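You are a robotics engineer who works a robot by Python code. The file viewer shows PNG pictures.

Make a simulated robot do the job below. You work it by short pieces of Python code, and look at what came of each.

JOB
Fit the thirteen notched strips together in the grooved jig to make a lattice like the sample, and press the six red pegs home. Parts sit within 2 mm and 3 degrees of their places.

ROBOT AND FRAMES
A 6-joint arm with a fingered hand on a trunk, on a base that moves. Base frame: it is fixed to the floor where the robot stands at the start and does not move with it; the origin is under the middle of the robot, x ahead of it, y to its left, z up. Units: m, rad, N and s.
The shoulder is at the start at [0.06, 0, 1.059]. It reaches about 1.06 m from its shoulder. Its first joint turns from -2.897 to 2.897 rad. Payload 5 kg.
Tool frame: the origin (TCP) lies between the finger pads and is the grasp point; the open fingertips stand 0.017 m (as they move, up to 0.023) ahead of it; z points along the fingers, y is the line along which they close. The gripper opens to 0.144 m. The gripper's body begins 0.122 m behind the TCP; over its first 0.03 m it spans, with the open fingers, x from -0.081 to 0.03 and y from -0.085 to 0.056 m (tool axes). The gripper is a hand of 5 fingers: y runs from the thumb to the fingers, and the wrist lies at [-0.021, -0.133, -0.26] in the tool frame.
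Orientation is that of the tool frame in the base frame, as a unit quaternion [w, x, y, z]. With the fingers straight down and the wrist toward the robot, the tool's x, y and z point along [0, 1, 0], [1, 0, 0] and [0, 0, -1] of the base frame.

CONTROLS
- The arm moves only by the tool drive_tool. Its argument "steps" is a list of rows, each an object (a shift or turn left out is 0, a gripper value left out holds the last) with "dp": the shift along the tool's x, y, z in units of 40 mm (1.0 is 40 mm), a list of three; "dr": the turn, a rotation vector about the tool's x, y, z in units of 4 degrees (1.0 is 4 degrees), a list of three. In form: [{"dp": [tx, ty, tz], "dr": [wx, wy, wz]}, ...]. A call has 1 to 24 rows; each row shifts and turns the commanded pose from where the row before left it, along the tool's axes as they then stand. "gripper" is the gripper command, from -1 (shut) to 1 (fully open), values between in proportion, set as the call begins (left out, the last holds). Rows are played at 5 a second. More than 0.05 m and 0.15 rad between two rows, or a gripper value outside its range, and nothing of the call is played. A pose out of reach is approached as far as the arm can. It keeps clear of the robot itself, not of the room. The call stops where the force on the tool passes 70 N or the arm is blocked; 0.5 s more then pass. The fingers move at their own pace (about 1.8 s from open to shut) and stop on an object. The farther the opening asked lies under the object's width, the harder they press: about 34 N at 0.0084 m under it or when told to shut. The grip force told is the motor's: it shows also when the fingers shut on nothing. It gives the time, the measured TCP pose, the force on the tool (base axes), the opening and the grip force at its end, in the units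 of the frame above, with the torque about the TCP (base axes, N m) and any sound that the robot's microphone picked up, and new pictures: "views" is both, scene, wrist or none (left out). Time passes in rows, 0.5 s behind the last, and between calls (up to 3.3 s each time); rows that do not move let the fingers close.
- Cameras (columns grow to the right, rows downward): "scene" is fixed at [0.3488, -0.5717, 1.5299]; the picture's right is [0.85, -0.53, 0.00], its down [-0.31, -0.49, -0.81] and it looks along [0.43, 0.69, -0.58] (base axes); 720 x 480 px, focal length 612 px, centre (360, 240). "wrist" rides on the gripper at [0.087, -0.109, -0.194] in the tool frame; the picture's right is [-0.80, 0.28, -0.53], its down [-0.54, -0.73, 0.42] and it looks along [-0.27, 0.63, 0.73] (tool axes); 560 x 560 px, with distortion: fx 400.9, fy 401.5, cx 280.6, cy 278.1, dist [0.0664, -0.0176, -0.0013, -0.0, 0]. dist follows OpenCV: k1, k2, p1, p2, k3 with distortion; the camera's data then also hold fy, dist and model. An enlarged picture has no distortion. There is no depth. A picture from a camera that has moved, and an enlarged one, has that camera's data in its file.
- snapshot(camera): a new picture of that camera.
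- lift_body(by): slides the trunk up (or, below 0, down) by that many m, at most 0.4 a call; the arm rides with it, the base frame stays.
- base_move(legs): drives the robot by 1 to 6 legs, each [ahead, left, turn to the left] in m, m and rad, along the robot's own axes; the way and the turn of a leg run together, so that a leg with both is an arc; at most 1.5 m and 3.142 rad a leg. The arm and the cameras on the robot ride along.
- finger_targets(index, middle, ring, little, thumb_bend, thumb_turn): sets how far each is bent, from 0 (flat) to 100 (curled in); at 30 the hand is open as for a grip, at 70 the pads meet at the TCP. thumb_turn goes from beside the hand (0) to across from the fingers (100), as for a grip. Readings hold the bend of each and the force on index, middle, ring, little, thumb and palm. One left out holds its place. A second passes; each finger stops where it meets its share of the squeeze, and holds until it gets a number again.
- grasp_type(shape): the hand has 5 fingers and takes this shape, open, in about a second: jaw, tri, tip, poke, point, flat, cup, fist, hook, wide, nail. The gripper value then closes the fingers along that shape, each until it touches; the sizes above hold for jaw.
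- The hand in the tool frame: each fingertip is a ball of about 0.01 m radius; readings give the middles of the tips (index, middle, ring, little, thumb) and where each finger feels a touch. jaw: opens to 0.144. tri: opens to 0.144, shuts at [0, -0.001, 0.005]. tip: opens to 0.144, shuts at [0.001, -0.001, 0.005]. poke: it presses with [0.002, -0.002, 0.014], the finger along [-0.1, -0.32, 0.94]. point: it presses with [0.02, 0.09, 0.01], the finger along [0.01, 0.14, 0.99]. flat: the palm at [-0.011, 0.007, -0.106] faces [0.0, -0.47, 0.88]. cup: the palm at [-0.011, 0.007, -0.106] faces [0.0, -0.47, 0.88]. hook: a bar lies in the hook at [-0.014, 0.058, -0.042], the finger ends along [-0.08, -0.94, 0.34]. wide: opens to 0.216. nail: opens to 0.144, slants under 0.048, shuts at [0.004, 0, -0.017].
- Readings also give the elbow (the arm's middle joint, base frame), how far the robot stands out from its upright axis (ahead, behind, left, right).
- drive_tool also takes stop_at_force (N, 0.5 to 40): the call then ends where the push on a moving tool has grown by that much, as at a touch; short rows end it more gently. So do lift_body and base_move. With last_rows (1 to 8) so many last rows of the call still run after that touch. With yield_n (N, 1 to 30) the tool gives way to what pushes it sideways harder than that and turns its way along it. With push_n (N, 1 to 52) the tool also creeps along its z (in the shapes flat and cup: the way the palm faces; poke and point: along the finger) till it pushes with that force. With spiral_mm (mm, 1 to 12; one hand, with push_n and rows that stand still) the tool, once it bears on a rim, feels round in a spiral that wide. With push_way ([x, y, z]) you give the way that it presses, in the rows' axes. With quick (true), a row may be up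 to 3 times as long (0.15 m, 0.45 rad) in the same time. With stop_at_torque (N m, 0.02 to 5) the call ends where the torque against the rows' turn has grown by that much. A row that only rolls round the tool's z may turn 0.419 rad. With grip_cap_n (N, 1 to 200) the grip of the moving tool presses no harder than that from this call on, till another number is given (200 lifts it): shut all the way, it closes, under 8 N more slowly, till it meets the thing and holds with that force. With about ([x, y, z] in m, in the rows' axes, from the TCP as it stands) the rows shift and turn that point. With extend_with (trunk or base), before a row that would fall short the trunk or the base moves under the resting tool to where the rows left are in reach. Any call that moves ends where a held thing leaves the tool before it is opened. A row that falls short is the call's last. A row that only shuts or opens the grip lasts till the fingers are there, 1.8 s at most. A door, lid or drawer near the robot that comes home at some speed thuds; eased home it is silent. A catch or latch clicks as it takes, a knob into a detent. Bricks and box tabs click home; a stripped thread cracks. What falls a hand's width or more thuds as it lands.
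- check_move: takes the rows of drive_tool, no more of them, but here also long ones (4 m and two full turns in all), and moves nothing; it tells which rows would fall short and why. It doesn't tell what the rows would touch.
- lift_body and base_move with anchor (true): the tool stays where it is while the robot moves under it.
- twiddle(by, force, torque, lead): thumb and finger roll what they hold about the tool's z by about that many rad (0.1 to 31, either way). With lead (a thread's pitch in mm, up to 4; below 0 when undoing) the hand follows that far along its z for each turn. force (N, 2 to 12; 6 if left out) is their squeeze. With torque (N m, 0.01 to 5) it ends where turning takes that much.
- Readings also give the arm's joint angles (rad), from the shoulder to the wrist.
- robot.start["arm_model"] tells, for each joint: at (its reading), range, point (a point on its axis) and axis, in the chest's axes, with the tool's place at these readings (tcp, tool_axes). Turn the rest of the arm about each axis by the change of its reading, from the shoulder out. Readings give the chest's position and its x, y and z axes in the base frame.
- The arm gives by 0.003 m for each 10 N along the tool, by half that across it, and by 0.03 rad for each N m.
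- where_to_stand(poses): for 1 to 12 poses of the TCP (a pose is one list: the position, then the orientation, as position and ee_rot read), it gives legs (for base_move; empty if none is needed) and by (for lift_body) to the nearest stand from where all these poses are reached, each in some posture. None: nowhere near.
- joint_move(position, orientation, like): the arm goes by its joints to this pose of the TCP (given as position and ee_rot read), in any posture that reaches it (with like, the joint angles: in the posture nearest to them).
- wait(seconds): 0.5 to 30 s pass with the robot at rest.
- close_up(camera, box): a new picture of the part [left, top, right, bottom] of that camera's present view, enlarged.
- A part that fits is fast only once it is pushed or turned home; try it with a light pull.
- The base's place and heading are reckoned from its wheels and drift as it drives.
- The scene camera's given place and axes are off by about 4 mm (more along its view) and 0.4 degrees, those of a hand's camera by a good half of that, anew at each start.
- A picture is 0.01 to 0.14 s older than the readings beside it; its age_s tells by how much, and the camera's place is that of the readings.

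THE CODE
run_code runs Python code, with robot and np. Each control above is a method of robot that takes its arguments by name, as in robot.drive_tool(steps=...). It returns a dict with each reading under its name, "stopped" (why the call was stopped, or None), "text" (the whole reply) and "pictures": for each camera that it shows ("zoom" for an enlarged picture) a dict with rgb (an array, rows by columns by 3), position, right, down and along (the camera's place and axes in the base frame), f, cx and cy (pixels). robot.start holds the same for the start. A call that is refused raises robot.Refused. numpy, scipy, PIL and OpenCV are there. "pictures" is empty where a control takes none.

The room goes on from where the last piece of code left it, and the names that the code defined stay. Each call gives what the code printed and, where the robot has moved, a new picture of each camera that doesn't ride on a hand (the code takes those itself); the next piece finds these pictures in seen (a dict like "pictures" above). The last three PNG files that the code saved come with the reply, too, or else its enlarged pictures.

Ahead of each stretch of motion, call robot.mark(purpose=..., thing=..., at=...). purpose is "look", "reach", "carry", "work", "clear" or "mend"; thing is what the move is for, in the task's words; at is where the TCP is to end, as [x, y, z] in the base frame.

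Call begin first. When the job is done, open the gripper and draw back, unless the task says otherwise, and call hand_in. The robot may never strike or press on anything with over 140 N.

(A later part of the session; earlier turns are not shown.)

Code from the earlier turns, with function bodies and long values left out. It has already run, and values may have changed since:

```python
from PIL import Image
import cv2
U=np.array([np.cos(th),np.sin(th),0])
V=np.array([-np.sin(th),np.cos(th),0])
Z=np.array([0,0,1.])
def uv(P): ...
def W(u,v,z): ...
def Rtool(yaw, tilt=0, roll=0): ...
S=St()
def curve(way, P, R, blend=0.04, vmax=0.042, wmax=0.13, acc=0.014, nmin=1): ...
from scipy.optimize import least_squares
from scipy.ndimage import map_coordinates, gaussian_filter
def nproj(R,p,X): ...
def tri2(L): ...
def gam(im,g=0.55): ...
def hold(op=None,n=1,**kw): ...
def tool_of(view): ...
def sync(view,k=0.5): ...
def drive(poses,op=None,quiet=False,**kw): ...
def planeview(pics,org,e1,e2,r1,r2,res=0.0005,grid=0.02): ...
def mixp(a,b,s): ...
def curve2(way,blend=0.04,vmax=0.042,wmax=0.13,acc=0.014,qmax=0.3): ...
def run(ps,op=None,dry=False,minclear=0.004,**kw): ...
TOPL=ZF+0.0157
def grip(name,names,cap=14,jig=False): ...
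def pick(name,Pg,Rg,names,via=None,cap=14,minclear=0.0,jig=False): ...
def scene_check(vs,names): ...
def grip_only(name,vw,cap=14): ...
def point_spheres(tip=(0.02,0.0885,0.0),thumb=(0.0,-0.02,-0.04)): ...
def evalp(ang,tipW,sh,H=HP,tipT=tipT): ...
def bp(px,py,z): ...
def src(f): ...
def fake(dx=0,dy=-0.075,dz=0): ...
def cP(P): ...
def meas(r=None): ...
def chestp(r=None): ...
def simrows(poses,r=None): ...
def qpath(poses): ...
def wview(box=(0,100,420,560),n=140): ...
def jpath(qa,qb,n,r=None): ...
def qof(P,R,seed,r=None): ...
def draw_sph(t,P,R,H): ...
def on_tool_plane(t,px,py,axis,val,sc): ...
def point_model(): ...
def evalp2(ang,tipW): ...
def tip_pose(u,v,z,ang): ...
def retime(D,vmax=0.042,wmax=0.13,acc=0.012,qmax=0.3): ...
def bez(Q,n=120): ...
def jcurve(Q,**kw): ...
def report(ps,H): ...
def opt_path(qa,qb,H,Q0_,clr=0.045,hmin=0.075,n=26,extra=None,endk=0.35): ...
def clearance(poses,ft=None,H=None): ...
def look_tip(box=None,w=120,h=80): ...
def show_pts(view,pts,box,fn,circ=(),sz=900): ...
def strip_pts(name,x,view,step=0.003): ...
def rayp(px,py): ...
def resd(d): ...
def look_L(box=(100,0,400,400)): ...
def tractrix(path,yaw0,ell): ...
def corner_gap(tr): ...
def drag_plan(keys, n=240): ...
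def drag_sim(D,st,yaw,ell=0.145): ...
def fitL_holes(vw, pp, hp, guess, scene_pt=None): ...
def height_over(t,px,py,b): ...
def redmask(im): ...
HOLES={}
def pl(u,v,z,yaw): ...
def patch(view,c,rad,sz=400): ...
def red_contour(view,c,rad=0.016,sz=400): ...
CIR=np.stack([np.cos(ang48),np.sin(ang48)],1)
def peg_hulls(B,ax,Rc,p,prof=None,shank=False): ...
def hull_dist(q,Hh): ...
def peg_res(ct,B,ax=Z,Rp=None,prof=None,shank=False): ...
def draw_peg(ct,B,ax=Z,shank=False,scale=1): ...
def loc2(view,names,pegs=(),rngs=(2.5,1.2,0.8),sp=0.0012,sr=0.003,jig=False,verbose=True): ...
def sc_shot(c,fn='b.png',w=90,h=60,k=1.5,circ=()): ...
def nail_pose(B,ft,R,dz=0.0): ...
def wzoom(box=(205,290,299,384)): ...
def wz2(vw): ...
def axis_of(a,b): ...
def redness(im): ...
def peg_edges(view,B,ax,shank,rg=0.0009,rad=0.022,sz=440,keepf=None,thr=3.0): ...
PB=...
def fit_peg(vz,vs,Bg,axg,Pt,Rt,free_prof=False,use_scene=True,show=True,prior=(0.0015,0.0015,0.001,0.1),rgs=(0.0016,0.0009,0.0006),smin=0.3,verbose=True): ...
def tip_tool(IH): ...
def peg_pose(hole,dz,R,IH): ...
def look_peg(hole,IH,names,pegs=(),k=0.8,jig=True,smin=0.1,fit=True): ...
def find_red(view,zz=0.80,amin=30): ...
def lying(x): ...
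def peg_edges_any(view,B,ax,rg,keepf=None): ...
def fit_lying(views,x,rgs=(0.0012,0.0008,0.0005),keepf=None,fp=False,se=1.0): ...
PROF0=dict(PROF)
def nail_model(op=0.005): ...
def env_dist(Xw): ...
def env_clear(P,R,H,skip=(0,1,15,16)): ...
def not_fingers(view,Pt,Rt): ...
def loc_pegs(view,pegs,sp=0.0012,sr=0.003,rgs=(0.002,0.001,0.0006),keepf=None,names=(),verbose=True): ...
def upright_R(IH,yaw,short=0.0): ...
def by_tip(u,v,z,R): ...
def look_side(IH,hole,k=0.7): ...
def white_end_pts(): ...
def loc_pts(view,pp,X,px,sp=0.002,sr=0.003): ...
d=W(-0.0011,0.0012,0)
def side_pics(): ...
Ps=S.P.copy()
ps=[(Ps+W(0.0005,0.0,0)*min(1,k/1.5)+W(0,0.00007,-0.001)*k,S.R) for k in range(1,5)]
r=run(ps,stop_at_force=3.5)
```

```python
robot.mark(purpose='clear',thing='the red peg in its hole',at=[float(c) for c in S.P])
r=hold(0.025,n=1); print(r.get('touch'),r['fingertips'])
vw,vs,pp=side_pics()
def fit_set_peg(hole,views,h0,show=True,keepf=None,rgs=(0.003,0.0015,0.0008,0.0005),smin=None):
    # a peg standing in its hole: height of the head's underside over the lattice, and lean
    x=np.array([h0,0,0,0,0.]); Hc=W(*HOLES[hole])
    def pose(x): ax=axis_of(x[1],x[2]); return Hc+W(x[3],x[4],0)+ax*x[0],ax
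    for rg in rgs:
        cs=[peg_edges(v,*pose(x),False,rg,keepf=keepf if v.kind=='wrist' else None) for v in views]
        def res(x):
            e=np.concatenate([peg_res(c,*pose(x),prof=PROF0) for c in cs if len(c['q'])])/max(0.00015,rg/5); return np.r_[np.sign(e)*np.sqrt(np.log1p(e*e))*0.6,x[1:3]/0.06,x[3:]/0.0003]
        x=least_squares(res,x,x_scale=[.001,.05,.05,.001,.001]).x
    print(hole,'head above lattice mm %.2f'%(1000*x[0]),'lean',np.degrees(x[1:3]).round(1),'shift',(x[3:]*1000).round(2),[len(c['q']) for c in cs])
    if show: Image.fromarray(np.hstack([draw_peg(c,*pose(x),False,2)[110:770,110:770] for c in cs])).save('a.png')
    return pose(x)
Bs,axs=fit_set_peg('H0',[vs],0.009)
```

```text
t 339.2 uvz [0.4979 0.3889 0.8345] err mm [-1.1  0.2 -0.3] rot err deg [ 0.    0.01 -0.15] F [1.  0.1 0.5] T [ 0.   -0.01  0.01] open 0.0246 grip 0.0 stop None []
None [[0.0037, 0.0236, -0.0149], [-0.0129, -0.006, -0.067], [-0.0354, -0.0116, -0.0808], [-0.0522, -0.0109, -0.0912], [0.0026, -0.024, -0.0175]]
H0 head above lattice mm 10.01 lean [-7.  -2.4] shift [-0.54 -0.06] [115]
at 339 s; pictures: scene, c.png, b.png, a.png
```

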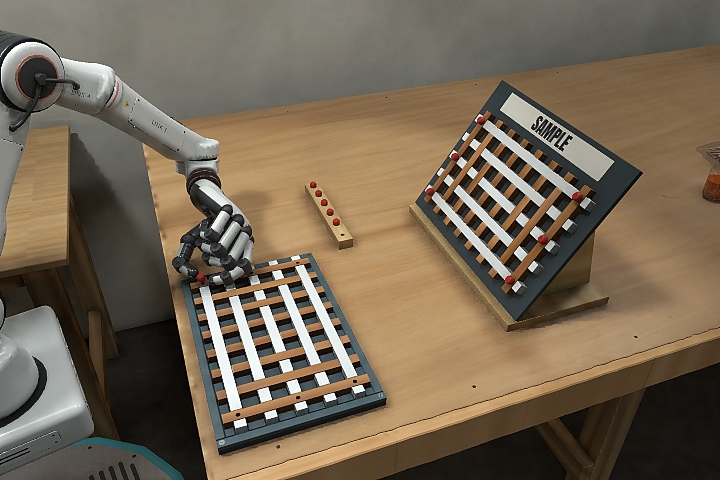

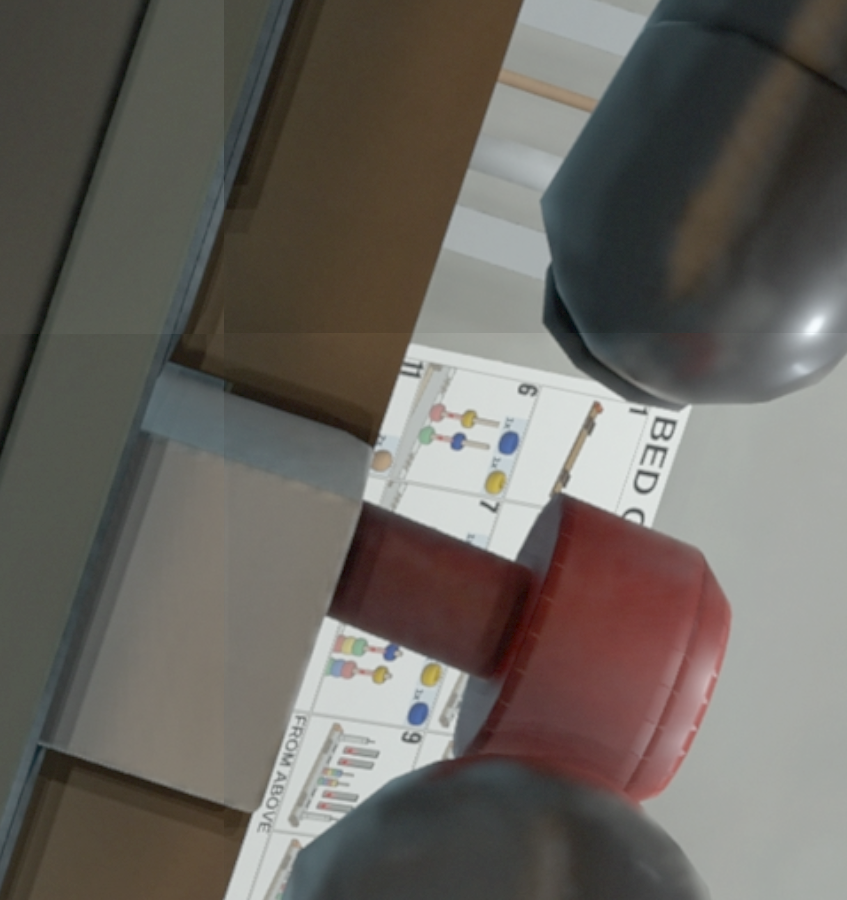

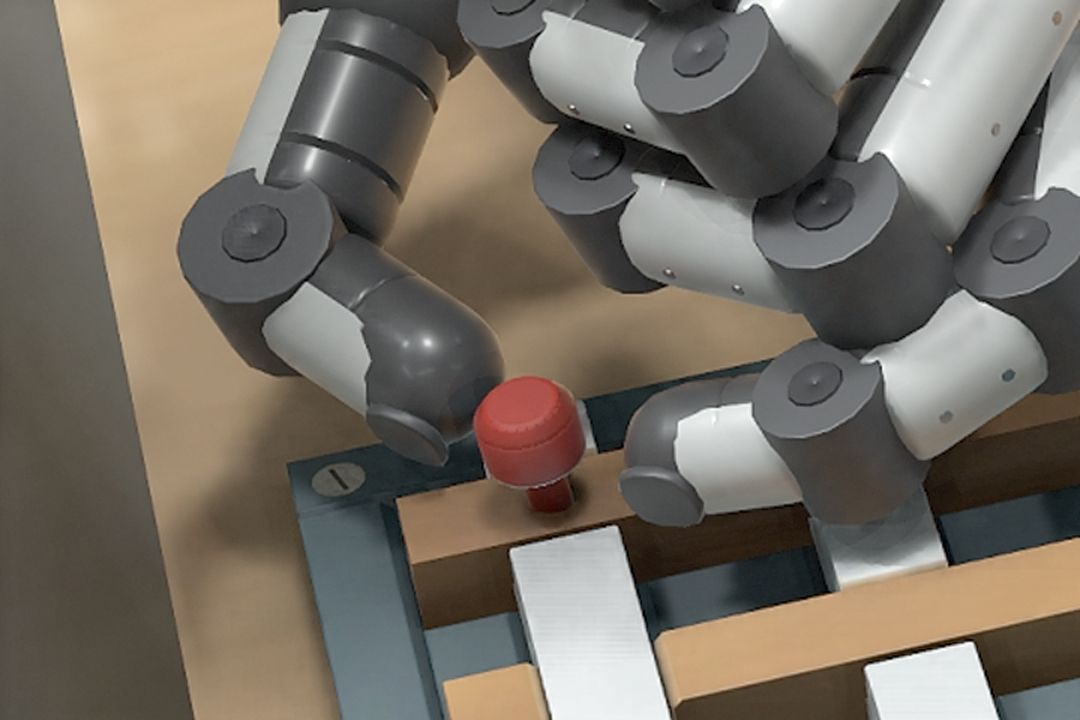

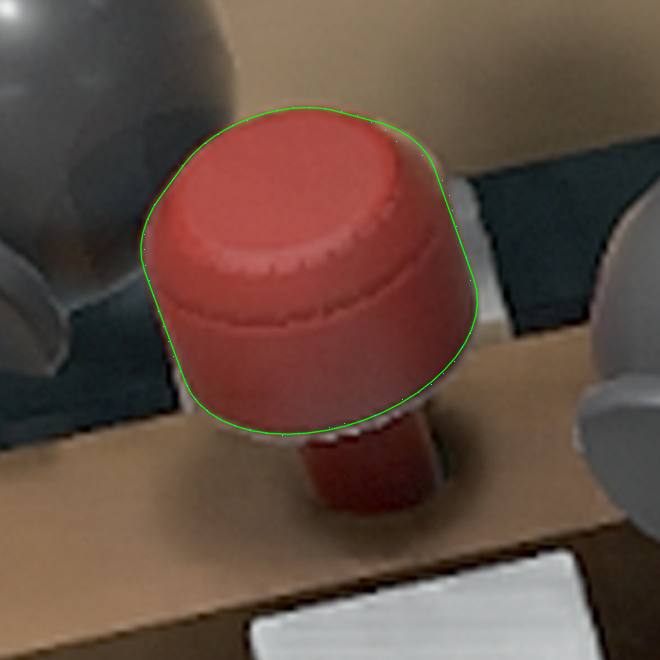

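```python
ft=np.array(S.r['fingertips'])
e=W(*HOLES['H0'])+W(-0.0004,-0.0006,0.0095)-(S.P+S.R@np.array([0.0064,-0.0019,-0.0106])); print(uv(e)*1000); S.P=S.P+e
top=W(*HOLES['H0'])+W(-0.0028,-0.0014,0.0201); Rq=S.R
Pc=top+0.009*Z-Rq@ft[0]; Ph=Pc+0.003*Z; print(uv(Ph-S.P)*1000)
ps=curve([(np.r_[S.P[:2],Ph[2]+0.002],Rq),(Ph+0.002*Z,Rq),(Ph,Rq)],S.P,S.R,blend=0.004,vmax=0.012,acc=0.005)
robot.mark(purpose='reach',thing='the head of the red peg',at=[float(c) for c in Pc])
r=run(ps+[ps[-1]]); print(r.get('touch'))
vw=wview((160,160,330,410),n=94); pp=show_pts(vw,[],(200,260,320,385),'c.png',sz=900); vs=sc_shot(W(*HOLES['H0'])+0.018*Z,circ=[(S.P+S.R@ft[0],0.0095)])
```

```text
[-0.4297 -1.0988 -2.0034]
[-23.1753  13.8976  17.2712]
7 rows {'q': array([-0.51,  0.47,  1.9 , -1.69,  2.34,  0.42]), 'err': 0.0, 'q5': 2.28, 'lim': 0.52, 'step': 0.02} sample 0.3539 every row is in reach
t 340.8 uvz [0.4747 0.4041 0.8516] err mm [-0.8  2.6  1.5] rot err deg [-0.08 -0.25  0.02] F [ 0.1  0.8 -0.3] T [ 0.   -0.02 -0.02] open 0.0246 grip 0.1 stop None []
None
at 341 s; pictures: scene, c.png, b.png
```

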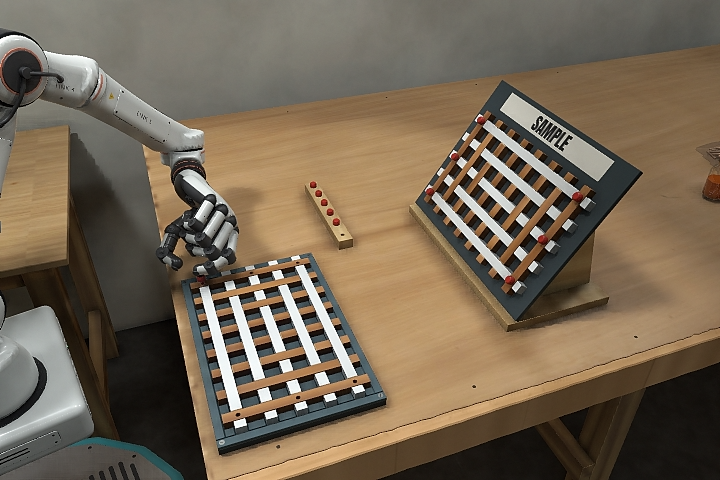

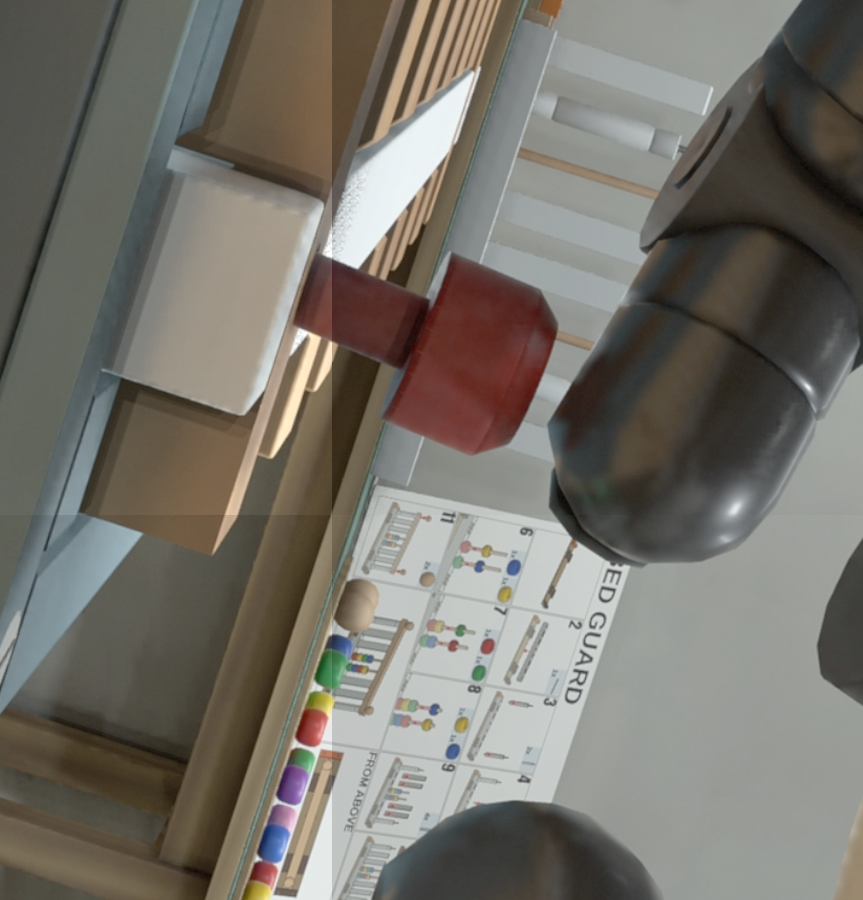

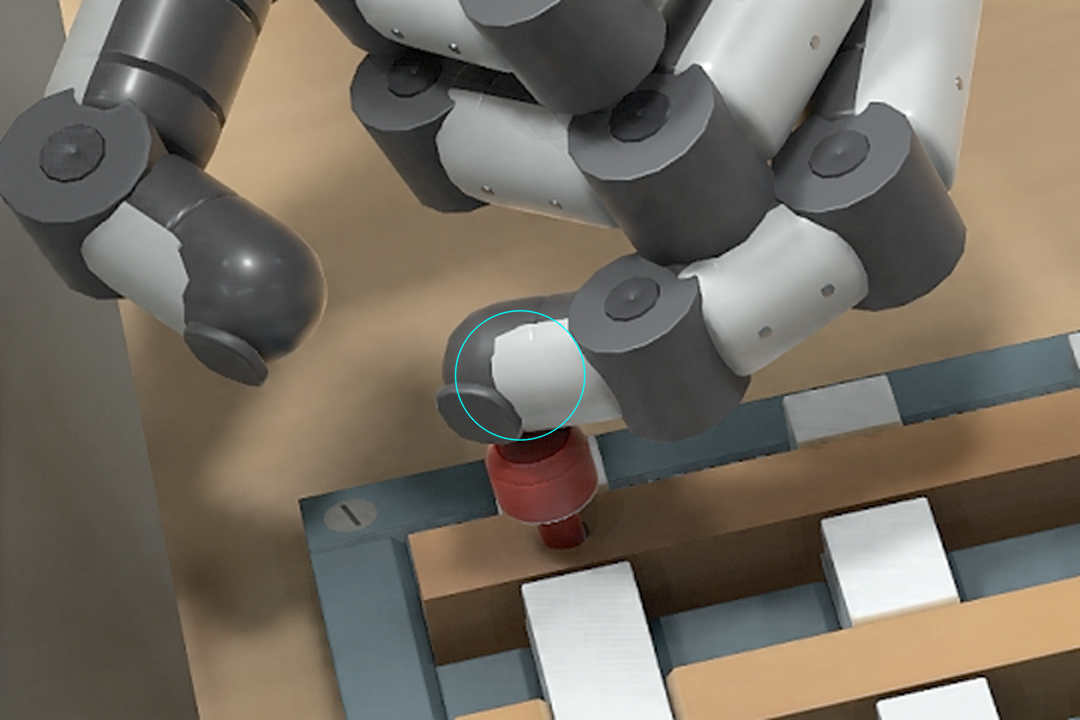

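```python
Ps=S.P.copy(); ps=[]
for k in range(1,19):
    dz=0.0014*k; ps.append((Ps+W(0.0024,-0.0005,0)*min(1,dz/0.0026)+W(0.0024,0.0012,0)*np.clip((dz-0.0035)/0.004,0,1)-dz*Z,S.R))
robot.mark(purpose='work',thing='the red peg, pressed home',at=[float(c) for c in ps[9][0]])
r=run(ps,stop_at_force=25); print(r['text']); print(uv(S.P-Ps)*1000)
vw=wview((160,160,330,410),n=94); pp=show_pts(vw,[],(200,260,320,385),'c.png',sz=900); vs=sc_shot(W(*HOLES['H0'])+0.012*Z)
```

```text
18 rows {'q': array([-0.51,  0.53,  1.89, -1.64,  2.28,  0.49]), 'err': 0.0, 'q5': 2.28, 'lim': 0.51, 'step': 0.02} sample 0.3704 every row is in reach
t 344.9 uvz [0.4796 0.405  0.8361] err mm [-0.6  2.8  0. ] rot err deg [-0.16 -1.33 -0.26] F [-2.2 -0.2  7.8] T [-0.04 -0.18 -0.06] open 0.0263 grip 0.1 stop stopped in row 18: the force on the tool changed by as much as was asked; the commanded pose now lies on the row's line, as far along as the tool got ['heard: snap']
clock: 344.9
position: [0.5506, 0.3035, 0.8361]
ee_rot: [0.202, 0.793, 0.242, -0.521]
contact_force: [-2.2, 0.2, 7.8]
torque: [-0.07, -0.17, -0.06]
opening: 0.0263
grasp_force: 0.1
shape: nail
bend: [72.0, 93.0, 95.0, 96.0, 48.0, 100.0]
finger forces: [7.4, 0.0, 0.1, 0.1, 0.0, 0.0]
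fingertips: [[0.0026, 0.023, -0.0156], [-0.0123, -0.0042, -0.0669], [-0.0351, -0.0098, -0.0782], [-0.0526, -0.0121, -0.0881], [0.0026, -0.024, -0.0175]]
touch: [[0.0101, 0.0218, -0.011], -, -, -, -]
joint angles: [-0.513, 0.503, 0.0, 1.89, -1.67, 2.318, 0.476]
elbow: [0.3843, 0.4002, 1.2215]
joints allow a turn about the tool's z of: [0.349, -2.967]
trunk travel left (down, up): [-0.338, 0.252]
robot x, y, heading: [0.1493, 0.3004, 0.011]
stands out: [0.569, 0.319, 0.319, 0.319]
chest position: [0.1477, 0.2997, 0.9286]
chest axes: [[1.0, 0.0097, -0.0006], [-0.0097, 1.0, -0.0009], [0.0006, 0.001, 1.0]]
heard: snap
stopped in row 18: the force on the tool changed by as much as was asked; the commanded pose now lies on the row's line, as far along as the tool got
[  4.8      0.7    -13.9702]
at 345 s; pictures: scene, c.png, b.png
```

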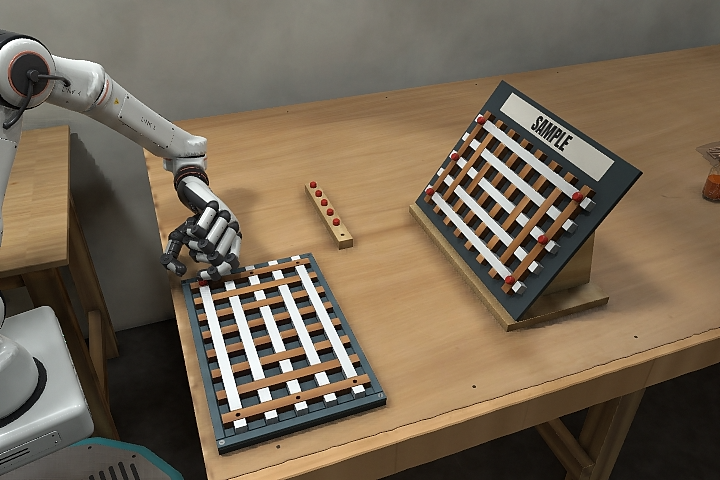

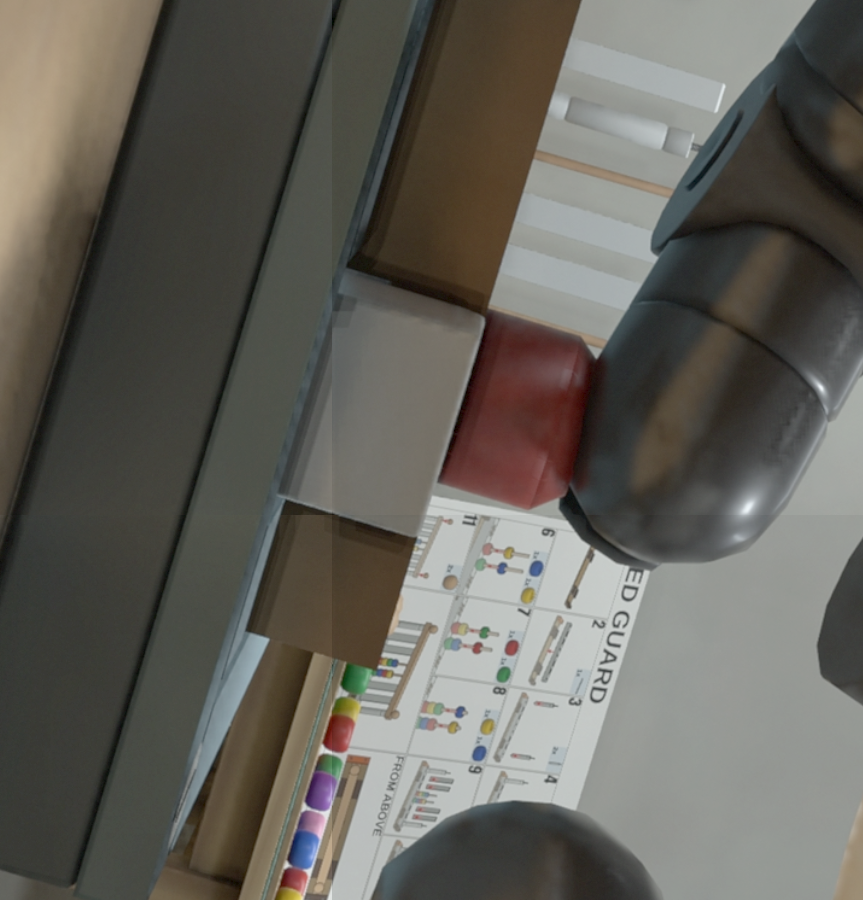

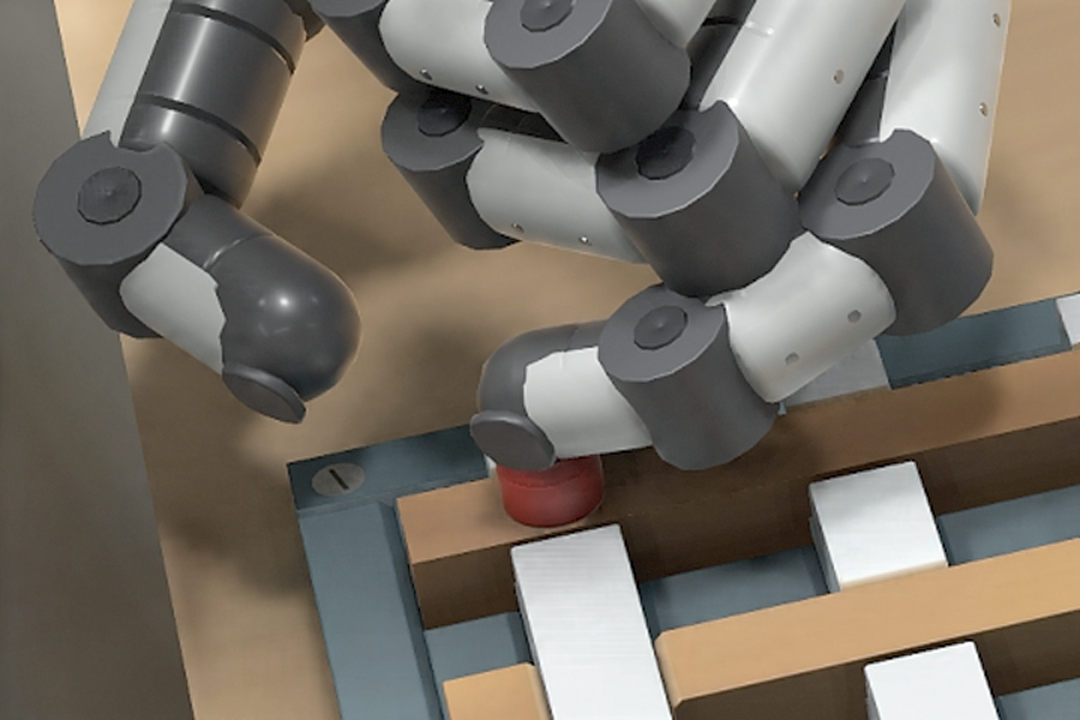

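```python
HN=nail_model(0.009); HCUR=HN
RP_=Rtool(-0.23,0,-1.8); TC=np.array([0.0005,-0.0004,0.005])
def peg_pick_pose(k,h): return PB[k]+h*Z-RP_@TC,RP_
Pv_,_=peg_pick_pose(1,0.06)
mid=mixp((S.P,S.R),(Pv_,RP_),0.45)
ps=curve2([(S.P+0.04*Z,S.R),(mid[0]+0.04*Z,mid[1]),(Pv_,RP_)],0.035,0.042,0.13,0.012,0.33); print([env_clear(P,R,HN)[0] for P,R in ps])
robot.mark(purpose='reach',thing='the second red peg',at=[float(c) for c in peg_pick_pose(1,0.009)[0]])
r=run(ps)
r=robot.grasp_type(shape='tip'); S.r=r; HCUR=None
Ph,_=peg_pick_pose(1,0.028)
ps=curve([(Ph,RP_)],S.P,S.R,vmax=0.005,acc=0.003,wmax=0.04)
r=run(ps,op=0.021,grip_cap_n=14); print(r['fingertips'])
vw=wview((0,140,420,560)); loc_pegs(vw,(1,2,3),rgs=(0.004,0.002,0.001,0.0006)); sync(vw,0.8); Pt,Rt=tool_of(vw); ft=np.array(r['fingertips'])
show_pts(vw,[],(100,250,360,510),'a.png',[(Pt+Rt@ft[0],0.009),(Pt+Rt@ft[4],0.009),(PB[1]+0.005*Z,0.008)],sz=900)
vs=sc_shot(PB[1]+0.01*Z,circ=[(Pt+Rt@ft[0],0.009),(Pt+Rt@ft[4],0.009)])
v0=sc_shot(W(*HOLES['H0']),'s.png'); fit_set_peg('H0',[v0],0.0,show=False);
```

```text
[0.0166, 0.0363, 0.0516, 0.0564, 0.0615, 0.0676, 0.0747, 0.0798, 0.0838, 0.0804, 0.0693, 0.0652, 0.0649, 0.0669, 0.0683]
15 rows {'q': array([-0.08,  0.28,  1.68, -0.5 ,  0.63,  0.35]), 'err': 0.0, 'q5': 0.63, 'lim': 0.49, 'step': 0.17} sample 0.1351 every row is in reach
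t 348.9 uvz [0.7939 0.5058 0.8793] err mm [-0.9  2.9 -1.2] rot err deg [-0.03 -0.4  -0.03] F [ 0.1 -0.8 -0.1] T [-0.01  0.01  0.01] open 0.0259 grip 0.1 stop None []
8 rows {'q': array([-0.08,  0.31,  1.73, -0.53,  0.56,  0.44]), 'err': 0.0, 'q5': 0.56, 'lim': 0.84, 'step': 0.02} sample 0.0865 every row is in reach
t 353.0 uvz [0.7949 0.5056 0.8488] err mm [0.  2.7 0.3] rot err deg [-0.03 -0.4  -0.03] F [ 0.3 -0.8 -0.1] T [ 0.03 -0.    0.01] open 0.0225 grip 0.1 stop None []
[[0.0012, 0.0203, 0.0055], [-0.0123, -0.0042, -0.0669], [-0.0351, -0.0098, -0.0782], [-0.0526, -0.0121, -0.0881], [-0.0002, -0.0234, 0.0044]]
loc pegs [45, 123, 130] {} med 0.04 d [-1.92 -0.68  0.09] [-0.    0.16 -0.03]
vision-cmd mm [-0.88  1.93 -0.11] deg [-0.1  -0.27  0.15]
H0 head above lattice mm 0.57 lean [0.4 1.4] shift [-0.5   0.02] [130]
at 353 s; pictures: scene, a.png, b.png, s.png
```

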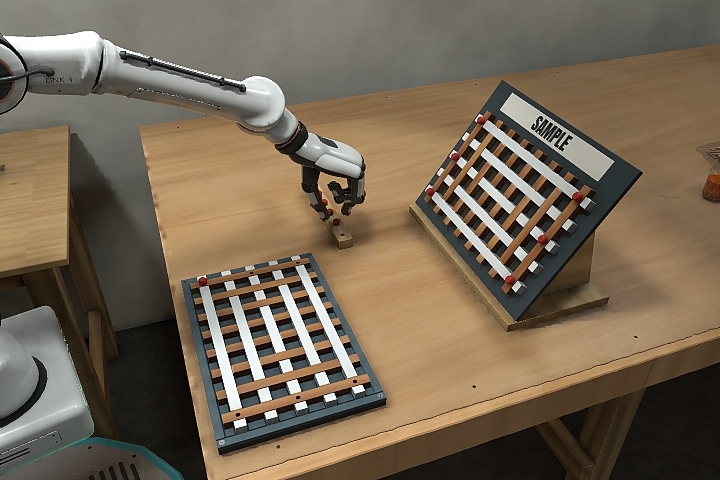

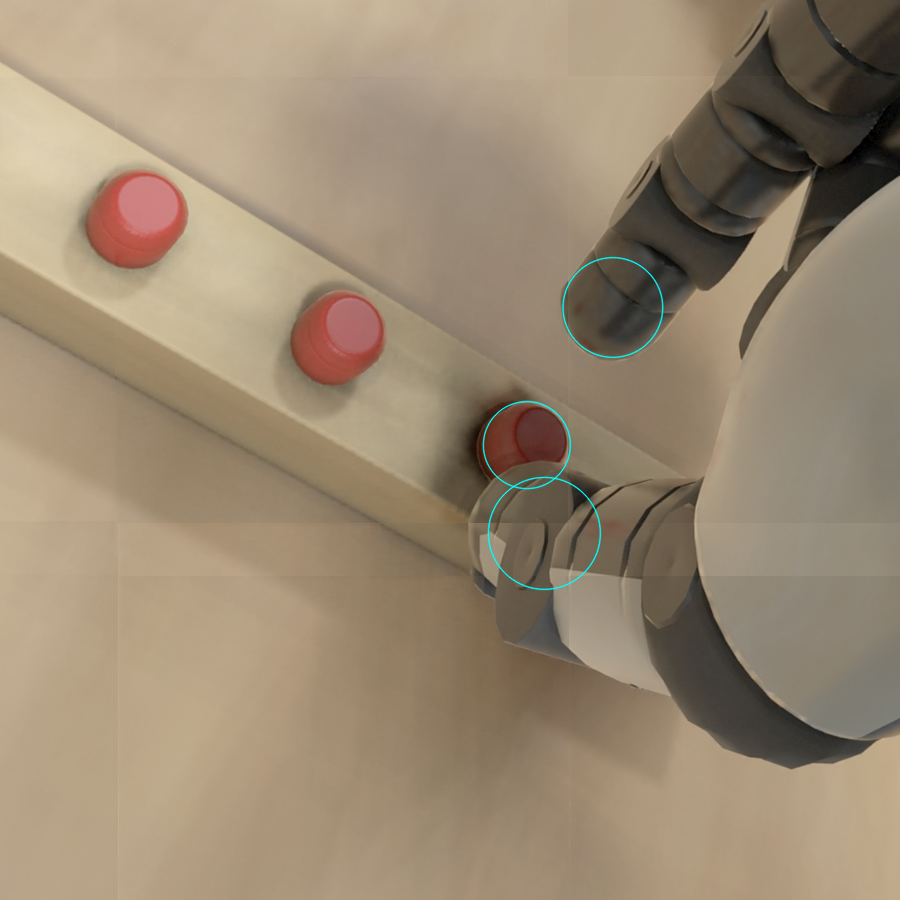

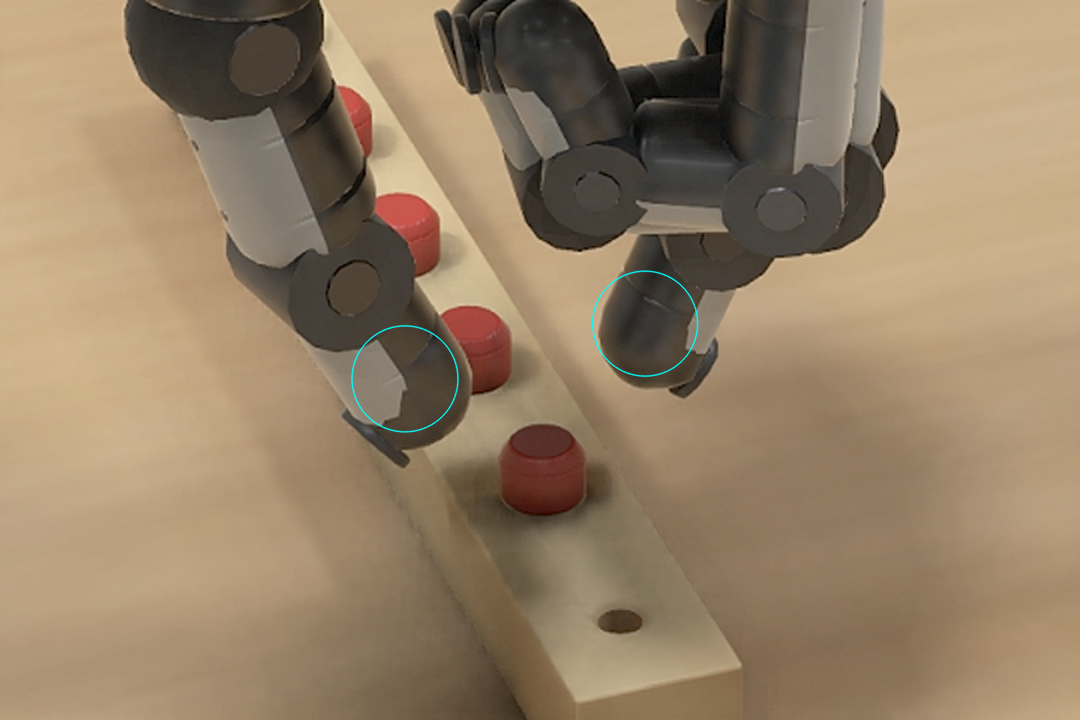

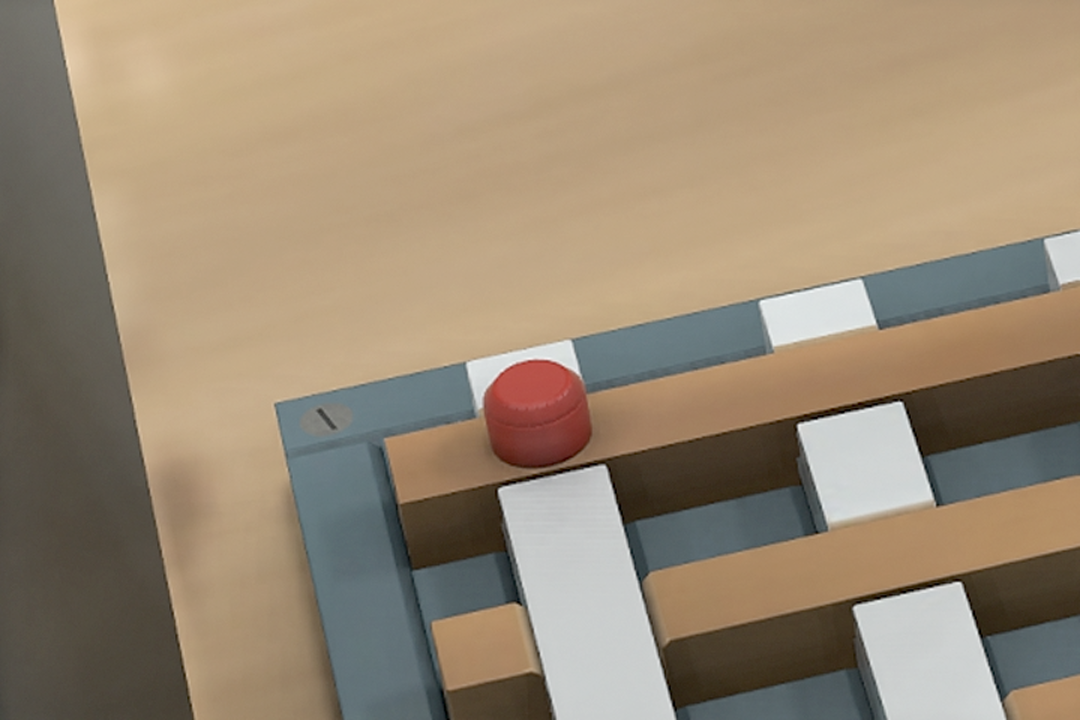

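```python
def ball_ray(view,c,r,dirs,rgs=(0.003,0.0012,0.0006),cone=75,fix_r=False):
    # outline of a fingertip ball round the image direction of the 3D vector dirs
    im,lo,f=patch(view,c,0.018,360); Rc,p=view.pose(); z=(c-p)@Rc[:,2]; F=cv2.GaussianBlur(im.astype(np.float32),(0,0),1.3)
    q0,q1=nproj(Rc,p,np.array([c,c+0.005*dirs]))[0]; a0=np.arctan2(*(q1-q0)[::-1]); an=a0+np.radians(np.linspace(-cone,cone,40)); N=np.stack([np.cos(an),np.sin(an)],1)
    # a ball off the axis shows as an ellipse
    e=q0/np.linalg.norm(q0); k=np.sqrt(1+q0@q0); M=np.eye(2)+(k-1)*np.outer(e,e); x=np.r_[q0*z,r]
    for rg in rgs:
        ts=np.arange(-rg-0.0002,rg+0.00021,0.00005); X=((x[:2]+(N@M)[:,None]*(x[2]+ts)[None,:,None])/z-lo)*f-0.5
        pr=np.stack([map_coordinates(F[...,ch],[X[...,1],X[...,0]],order=1) for ch in range(3)],-1); dg=np.linalg.norm(pr[:,:-6]-pr[:,6:],axis=2); kk=dg.argmax(1); ok=(kk>0)&(kk<dg.shape[1]-1)&(dg.max(1)>8)
        E=(x[:2]+(N@M)*(x[2]+ts[3:-3][kk])[:,None])[ok]; Mi=np.linalg.inv(M)
        x=least_squares(lambda y:np.r_[(np.linalg.norm((E-y[:2])@Mi,axis=1)-y[2])/max(0.00015,rg/5),(y[2]-r)/(0.00003 if fix_r else 0.0005)],x,loss='cauchy',x_scale=0.001).x
    d=Rc@np.r_[x[:2]/z,1]; out=np.ascontiguousarray(gam(im,0.7))
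    for q in (E/z-lo)*f: cv2.circle(out,(int(q[0]),int(q[1])),1,(0,255,255),-1)
    cv2.polylines(out,[((((x[:2]+(CIR@M)*x[2])/z-lo)*f-0.5)*8).astype(np.int32)],True,(0,255,0),1,cv2.LINE_AA,3)
    return p,d/np.linalg.norm(d),x[2],out
def meet(*rays):
    A=sum(np.eye(3)-np.outer(d,d) for o,d in rays); P=np.linalg.solve(A,sum((np.eye(3)-np.outer(d,d))@o for o,d in rays)); return P,[np.linalg.norm(np.cross(P-o,d)) for o,d in rays]
vz=wzoom((230,290,324,384)); vz.d=vw.d.copy()
ci,ct_=Pt+Rt@ft[0],Pt+Rt@ft[4]
a=ball_ray(vz,ci,0.0093,Rt@np.array([0,-0.7,0.7]),cone=95); b=ball_ray(vs,ci,0.0093,Rt@np.array([0,-0.8,0.6])); c=ball_ray(vs,ct_,0.0106,Rt@np.array([0,0.8,0.6]),cone=65)
Ci,e=meet(a[:2],b[:2]); print('radii',a[2],b[2],c[2],'index',(Ci-Pt)@Rt*1000,ft[0]*1000,e)
o_,d_=c[:2]; k=((Ci+Rt@(ft[4]-ft[0])-o_)@Rt[:,0])/(d_@Rt[:,0]); Ct=o_+k*d_; print('thumb',(Ct-Pt)@Rt*1000,ft[4]*1000)
print('from peg',uv(Ci-PB[1])*1000,uv(Ct-PB[1])*1000)
Image.fromarray(np.hstack([a[3],b[3],c[3]])).save('a.png')
```

```text
radii 0.009460952294306449 0.009817036591999145 0.01110475401977103 index [ 0.3272 21.8171  7.3535] [ 1.2 20.3  5.5] [np.float64(0.00013349511920900022), np.float64(0.00013349511920913824)]
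thumb [ -1.0728 -23.379    4.8355] [ -0.2 -23.4   4.4]
from peg [21.4261  1.7158 26.3358] [-23.8334   0.3835  27.2199]
at 353 s; pictures: a.png
```

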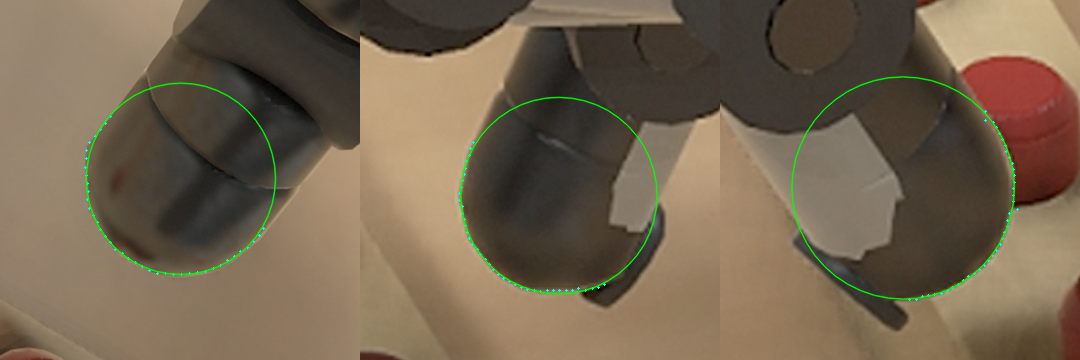

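```python
RI,RT_=0.0096,0.0111
def tips_vs(B,pegs,show=True,names=(),vw=None):
    # places of the two fingertip balls, from both cameras
    if vw is None:
        vw=wview((0,140,420,560)); loc_pegs(vw,pegs,rgs=(0.003,0.0015,0.0008,0.0006),keepf=not_fingers(vw,*tool_of(vw)),names=names)
    Pt,Rt=tool_of(vw); ft=np.array(S.r['fingertips']); vz=wzoom((230,290,324,384)); vz.d=vw.d.copy(); vs=sc_shot(B+0.01*Z)
    ci,ct_=Pt+Rt@ft[0],Pt+Rt@ft[4]
    a=ball_ray(vz,ci,0.0095,Rt@np.array([0.6,-0.2,0.7]),cone=70,fix_r=True,rgs=(0.002,0.001,0.0006)); b=ball_ray(vs,ci,0.0098,Rt@np.array([0,-0.8,0.6]),fix_r=True); c=ball_ray(vs,ct_,0.0111,Rt@np.array([0,0.8,0.6]),cone=65,fix_r=True)
    Ci,e=meet(a[:2],b[:2]); o_,d_=c[:2]; k=((Ci+Rt@(ft[4]-ft[0])-o_)@Rt[:,0])/(d_@Rt[:,0]); Ct=o_+k*d_
    print('index from peg',(uv(Ci-B)*1000).round(1),'thumb',(uv(Ct-B)*1000).round(1),'miss %.2f'%(2000*e[0]),'bias',((Ci-ci)@Rt*1000).round(1),((Ct-ct_)@Rt*1000).round(1))
    if show: Image.fromarray(np.hstack([a[3],b[3],c[3]])).save('a.png')
    return uv(Ci-B),uv(Ct-B),vw,vs
def pick_delta(ci,ct):
    return W(-((ci[0]-RI)+(ct[0]+RT_))/2,-(ci[1]+ct[1])/2,0.0095-(ci[2]+ct[2])/2)
d=pick_delta(uv(Ci-PB[1]),uv(Ct-PB[1])); print(uv(d)*1000); Pg=S.P+d
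ps=curve([(Pg+0.011*Z,S.R),(Pg,S.R)],S.P,S.R,vmax=0.005,acc=0.002,blend=0.003)
r=run(ps+[ps[-1]],stop_at_force=3); print(r.get('touch'),r['fingertips'])
ci,ct,vw,vs=tips_vs(PB[1],(1,2,3)); print(uv(pick_delta(ci,ct))*1000)
```

```text
[  0.4537  -1.0496 -17.2779]
7 rows {'q': array([-0.08,  0.33,  1.75, -0.56,  0.51,  0.49]), 'err': 0.0, 'q5': 0.51, 'lim': 0.81, 'step': 0.01} sample 0.1347 every row is in reach
t 354.5 uvz [0.7949 0.5036 0.8297] err mm [ 0.4  0.2 -1.4] rot err deg [ 0.05 -0.18 -0.15] F [0.2 0.1 0.6] T [0.03 0.03 0.  ] open 0.0198 grip 0.1 stop None []
[None, None, None, None, [-0.0006, -0.0154, 0.0126]] [[0.0002, 0.0199, 0.0058], [-0.0119, -0.0049, -0.0657], [-0.0351, -0.0098, -0.0782], [-0.0526, -0.0121, -0.0881], [-0.0001, -0.0223, 0.0039]]
loc pegs [68, 125, 131] {} med 0.04 d [-1.29 -0.48 -0.16] [ 0.02  0.1  -0.09]
index from peg [20.9  0.8  7.5] thumb [-21.6   0.5   7.3] miss 0.48 bias [0.5 0.8 1.3] [0.5 0.6 1.9]
[-0.4197 -0.65    2.0777]
at 355 s; pictures: scene, b.png, a.png
```

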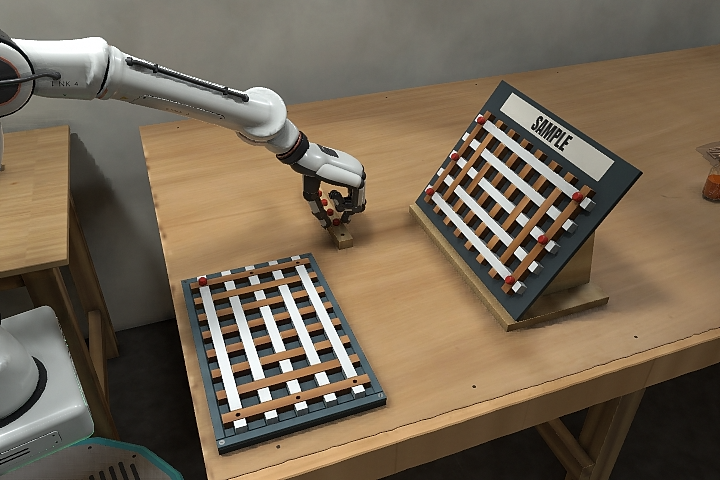

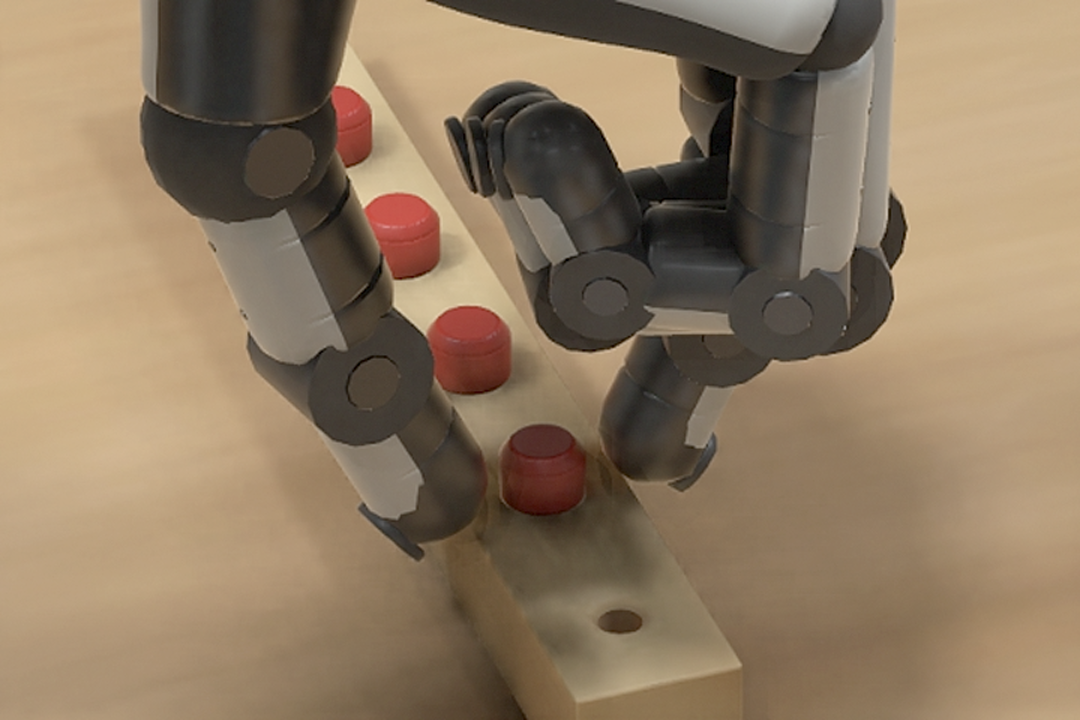

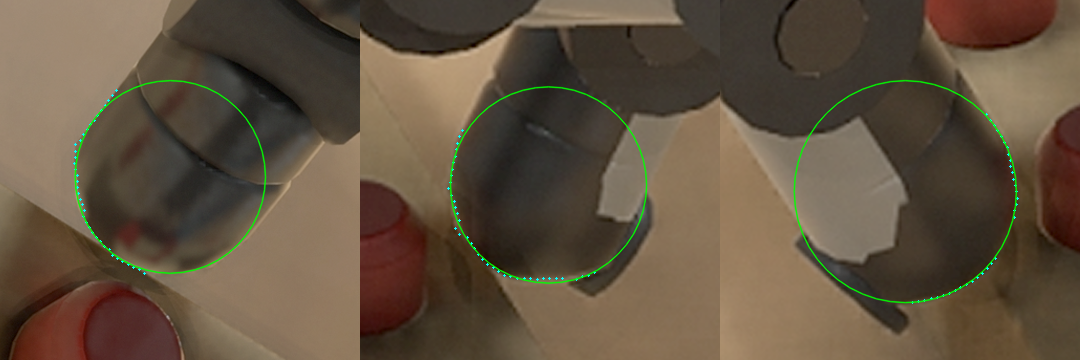

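```python
Pg=S.P+W(-0.0003,-0.0006,0.0016)
r=drive([(Pg,S.R)]*3,op=0.0,grip_cap_n=6); print(r.get('touch'),r['finger forces'],r['fingertips'])
if r['grasp_force']<3: r=hold(None,n=2); print(r.get('touch'),r['finger forces'],r['fingertips'])
def incl(r=None):
    r=r or S.r; ft=np.array(r['fingertips']); out=[]
    for i in (0,4):
        if r.get('touch') and r['touch'][i]: d=np.array(r['touch'][i])-ft[i]; out.append((round(float(np.degrees(np.arctan2(d[2],abs(d[1])))),0),round(float(np.degrees(np.arctan2(d[0],abs(d[1])))),0),round(1000*float(np.linalg.norm(d)),1)))
    return out
print(incl())
ci,ct,vw,vs=tips_vs(PB[1],(2,3))
```

```text
t 355.6 uvz [0.7959 0.503  0.8308] err mm [ 1.6  0.2 -1.9] rot err deg [ 0.06 -0.34 -0.15] F [1.3 0.6 2.8] T [ 0.   -0.06 -0.01] open 0.009 grip 5.5 stop None []
[[-0.0002, 0.0082, 0.0113], None, None, None, [-0.0004, -0.0113, 0.0068]] [6.7, 0.1, 0.0, 0.0, 3.9, 0.0] [[0.0021, 0.0112, 0.0052], [-0.0119, -0.0049, -0.0698], [-0.0351, -0.0097, -0.0799], [-0.0504, -0.0123, -0.0898], [0.0009, -0.0201, 0.0035]]
[(64.0, -37.0, 7.2), (21.0, -8.0, 9.5)]
loc pegs [122, 131] {} med 0.04 d [-1.04 -1.01 -0.22] [-0.06  0.09 -0.02]
index from peg [13.2  1.2  8.9] thumb [-19.    0.1   9.4] miss 0.89 bias [-0.7  1.4  2.4] [-0.7  0.6  2.4]
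at 356 s; pictures: scene, b.png, a.png
```

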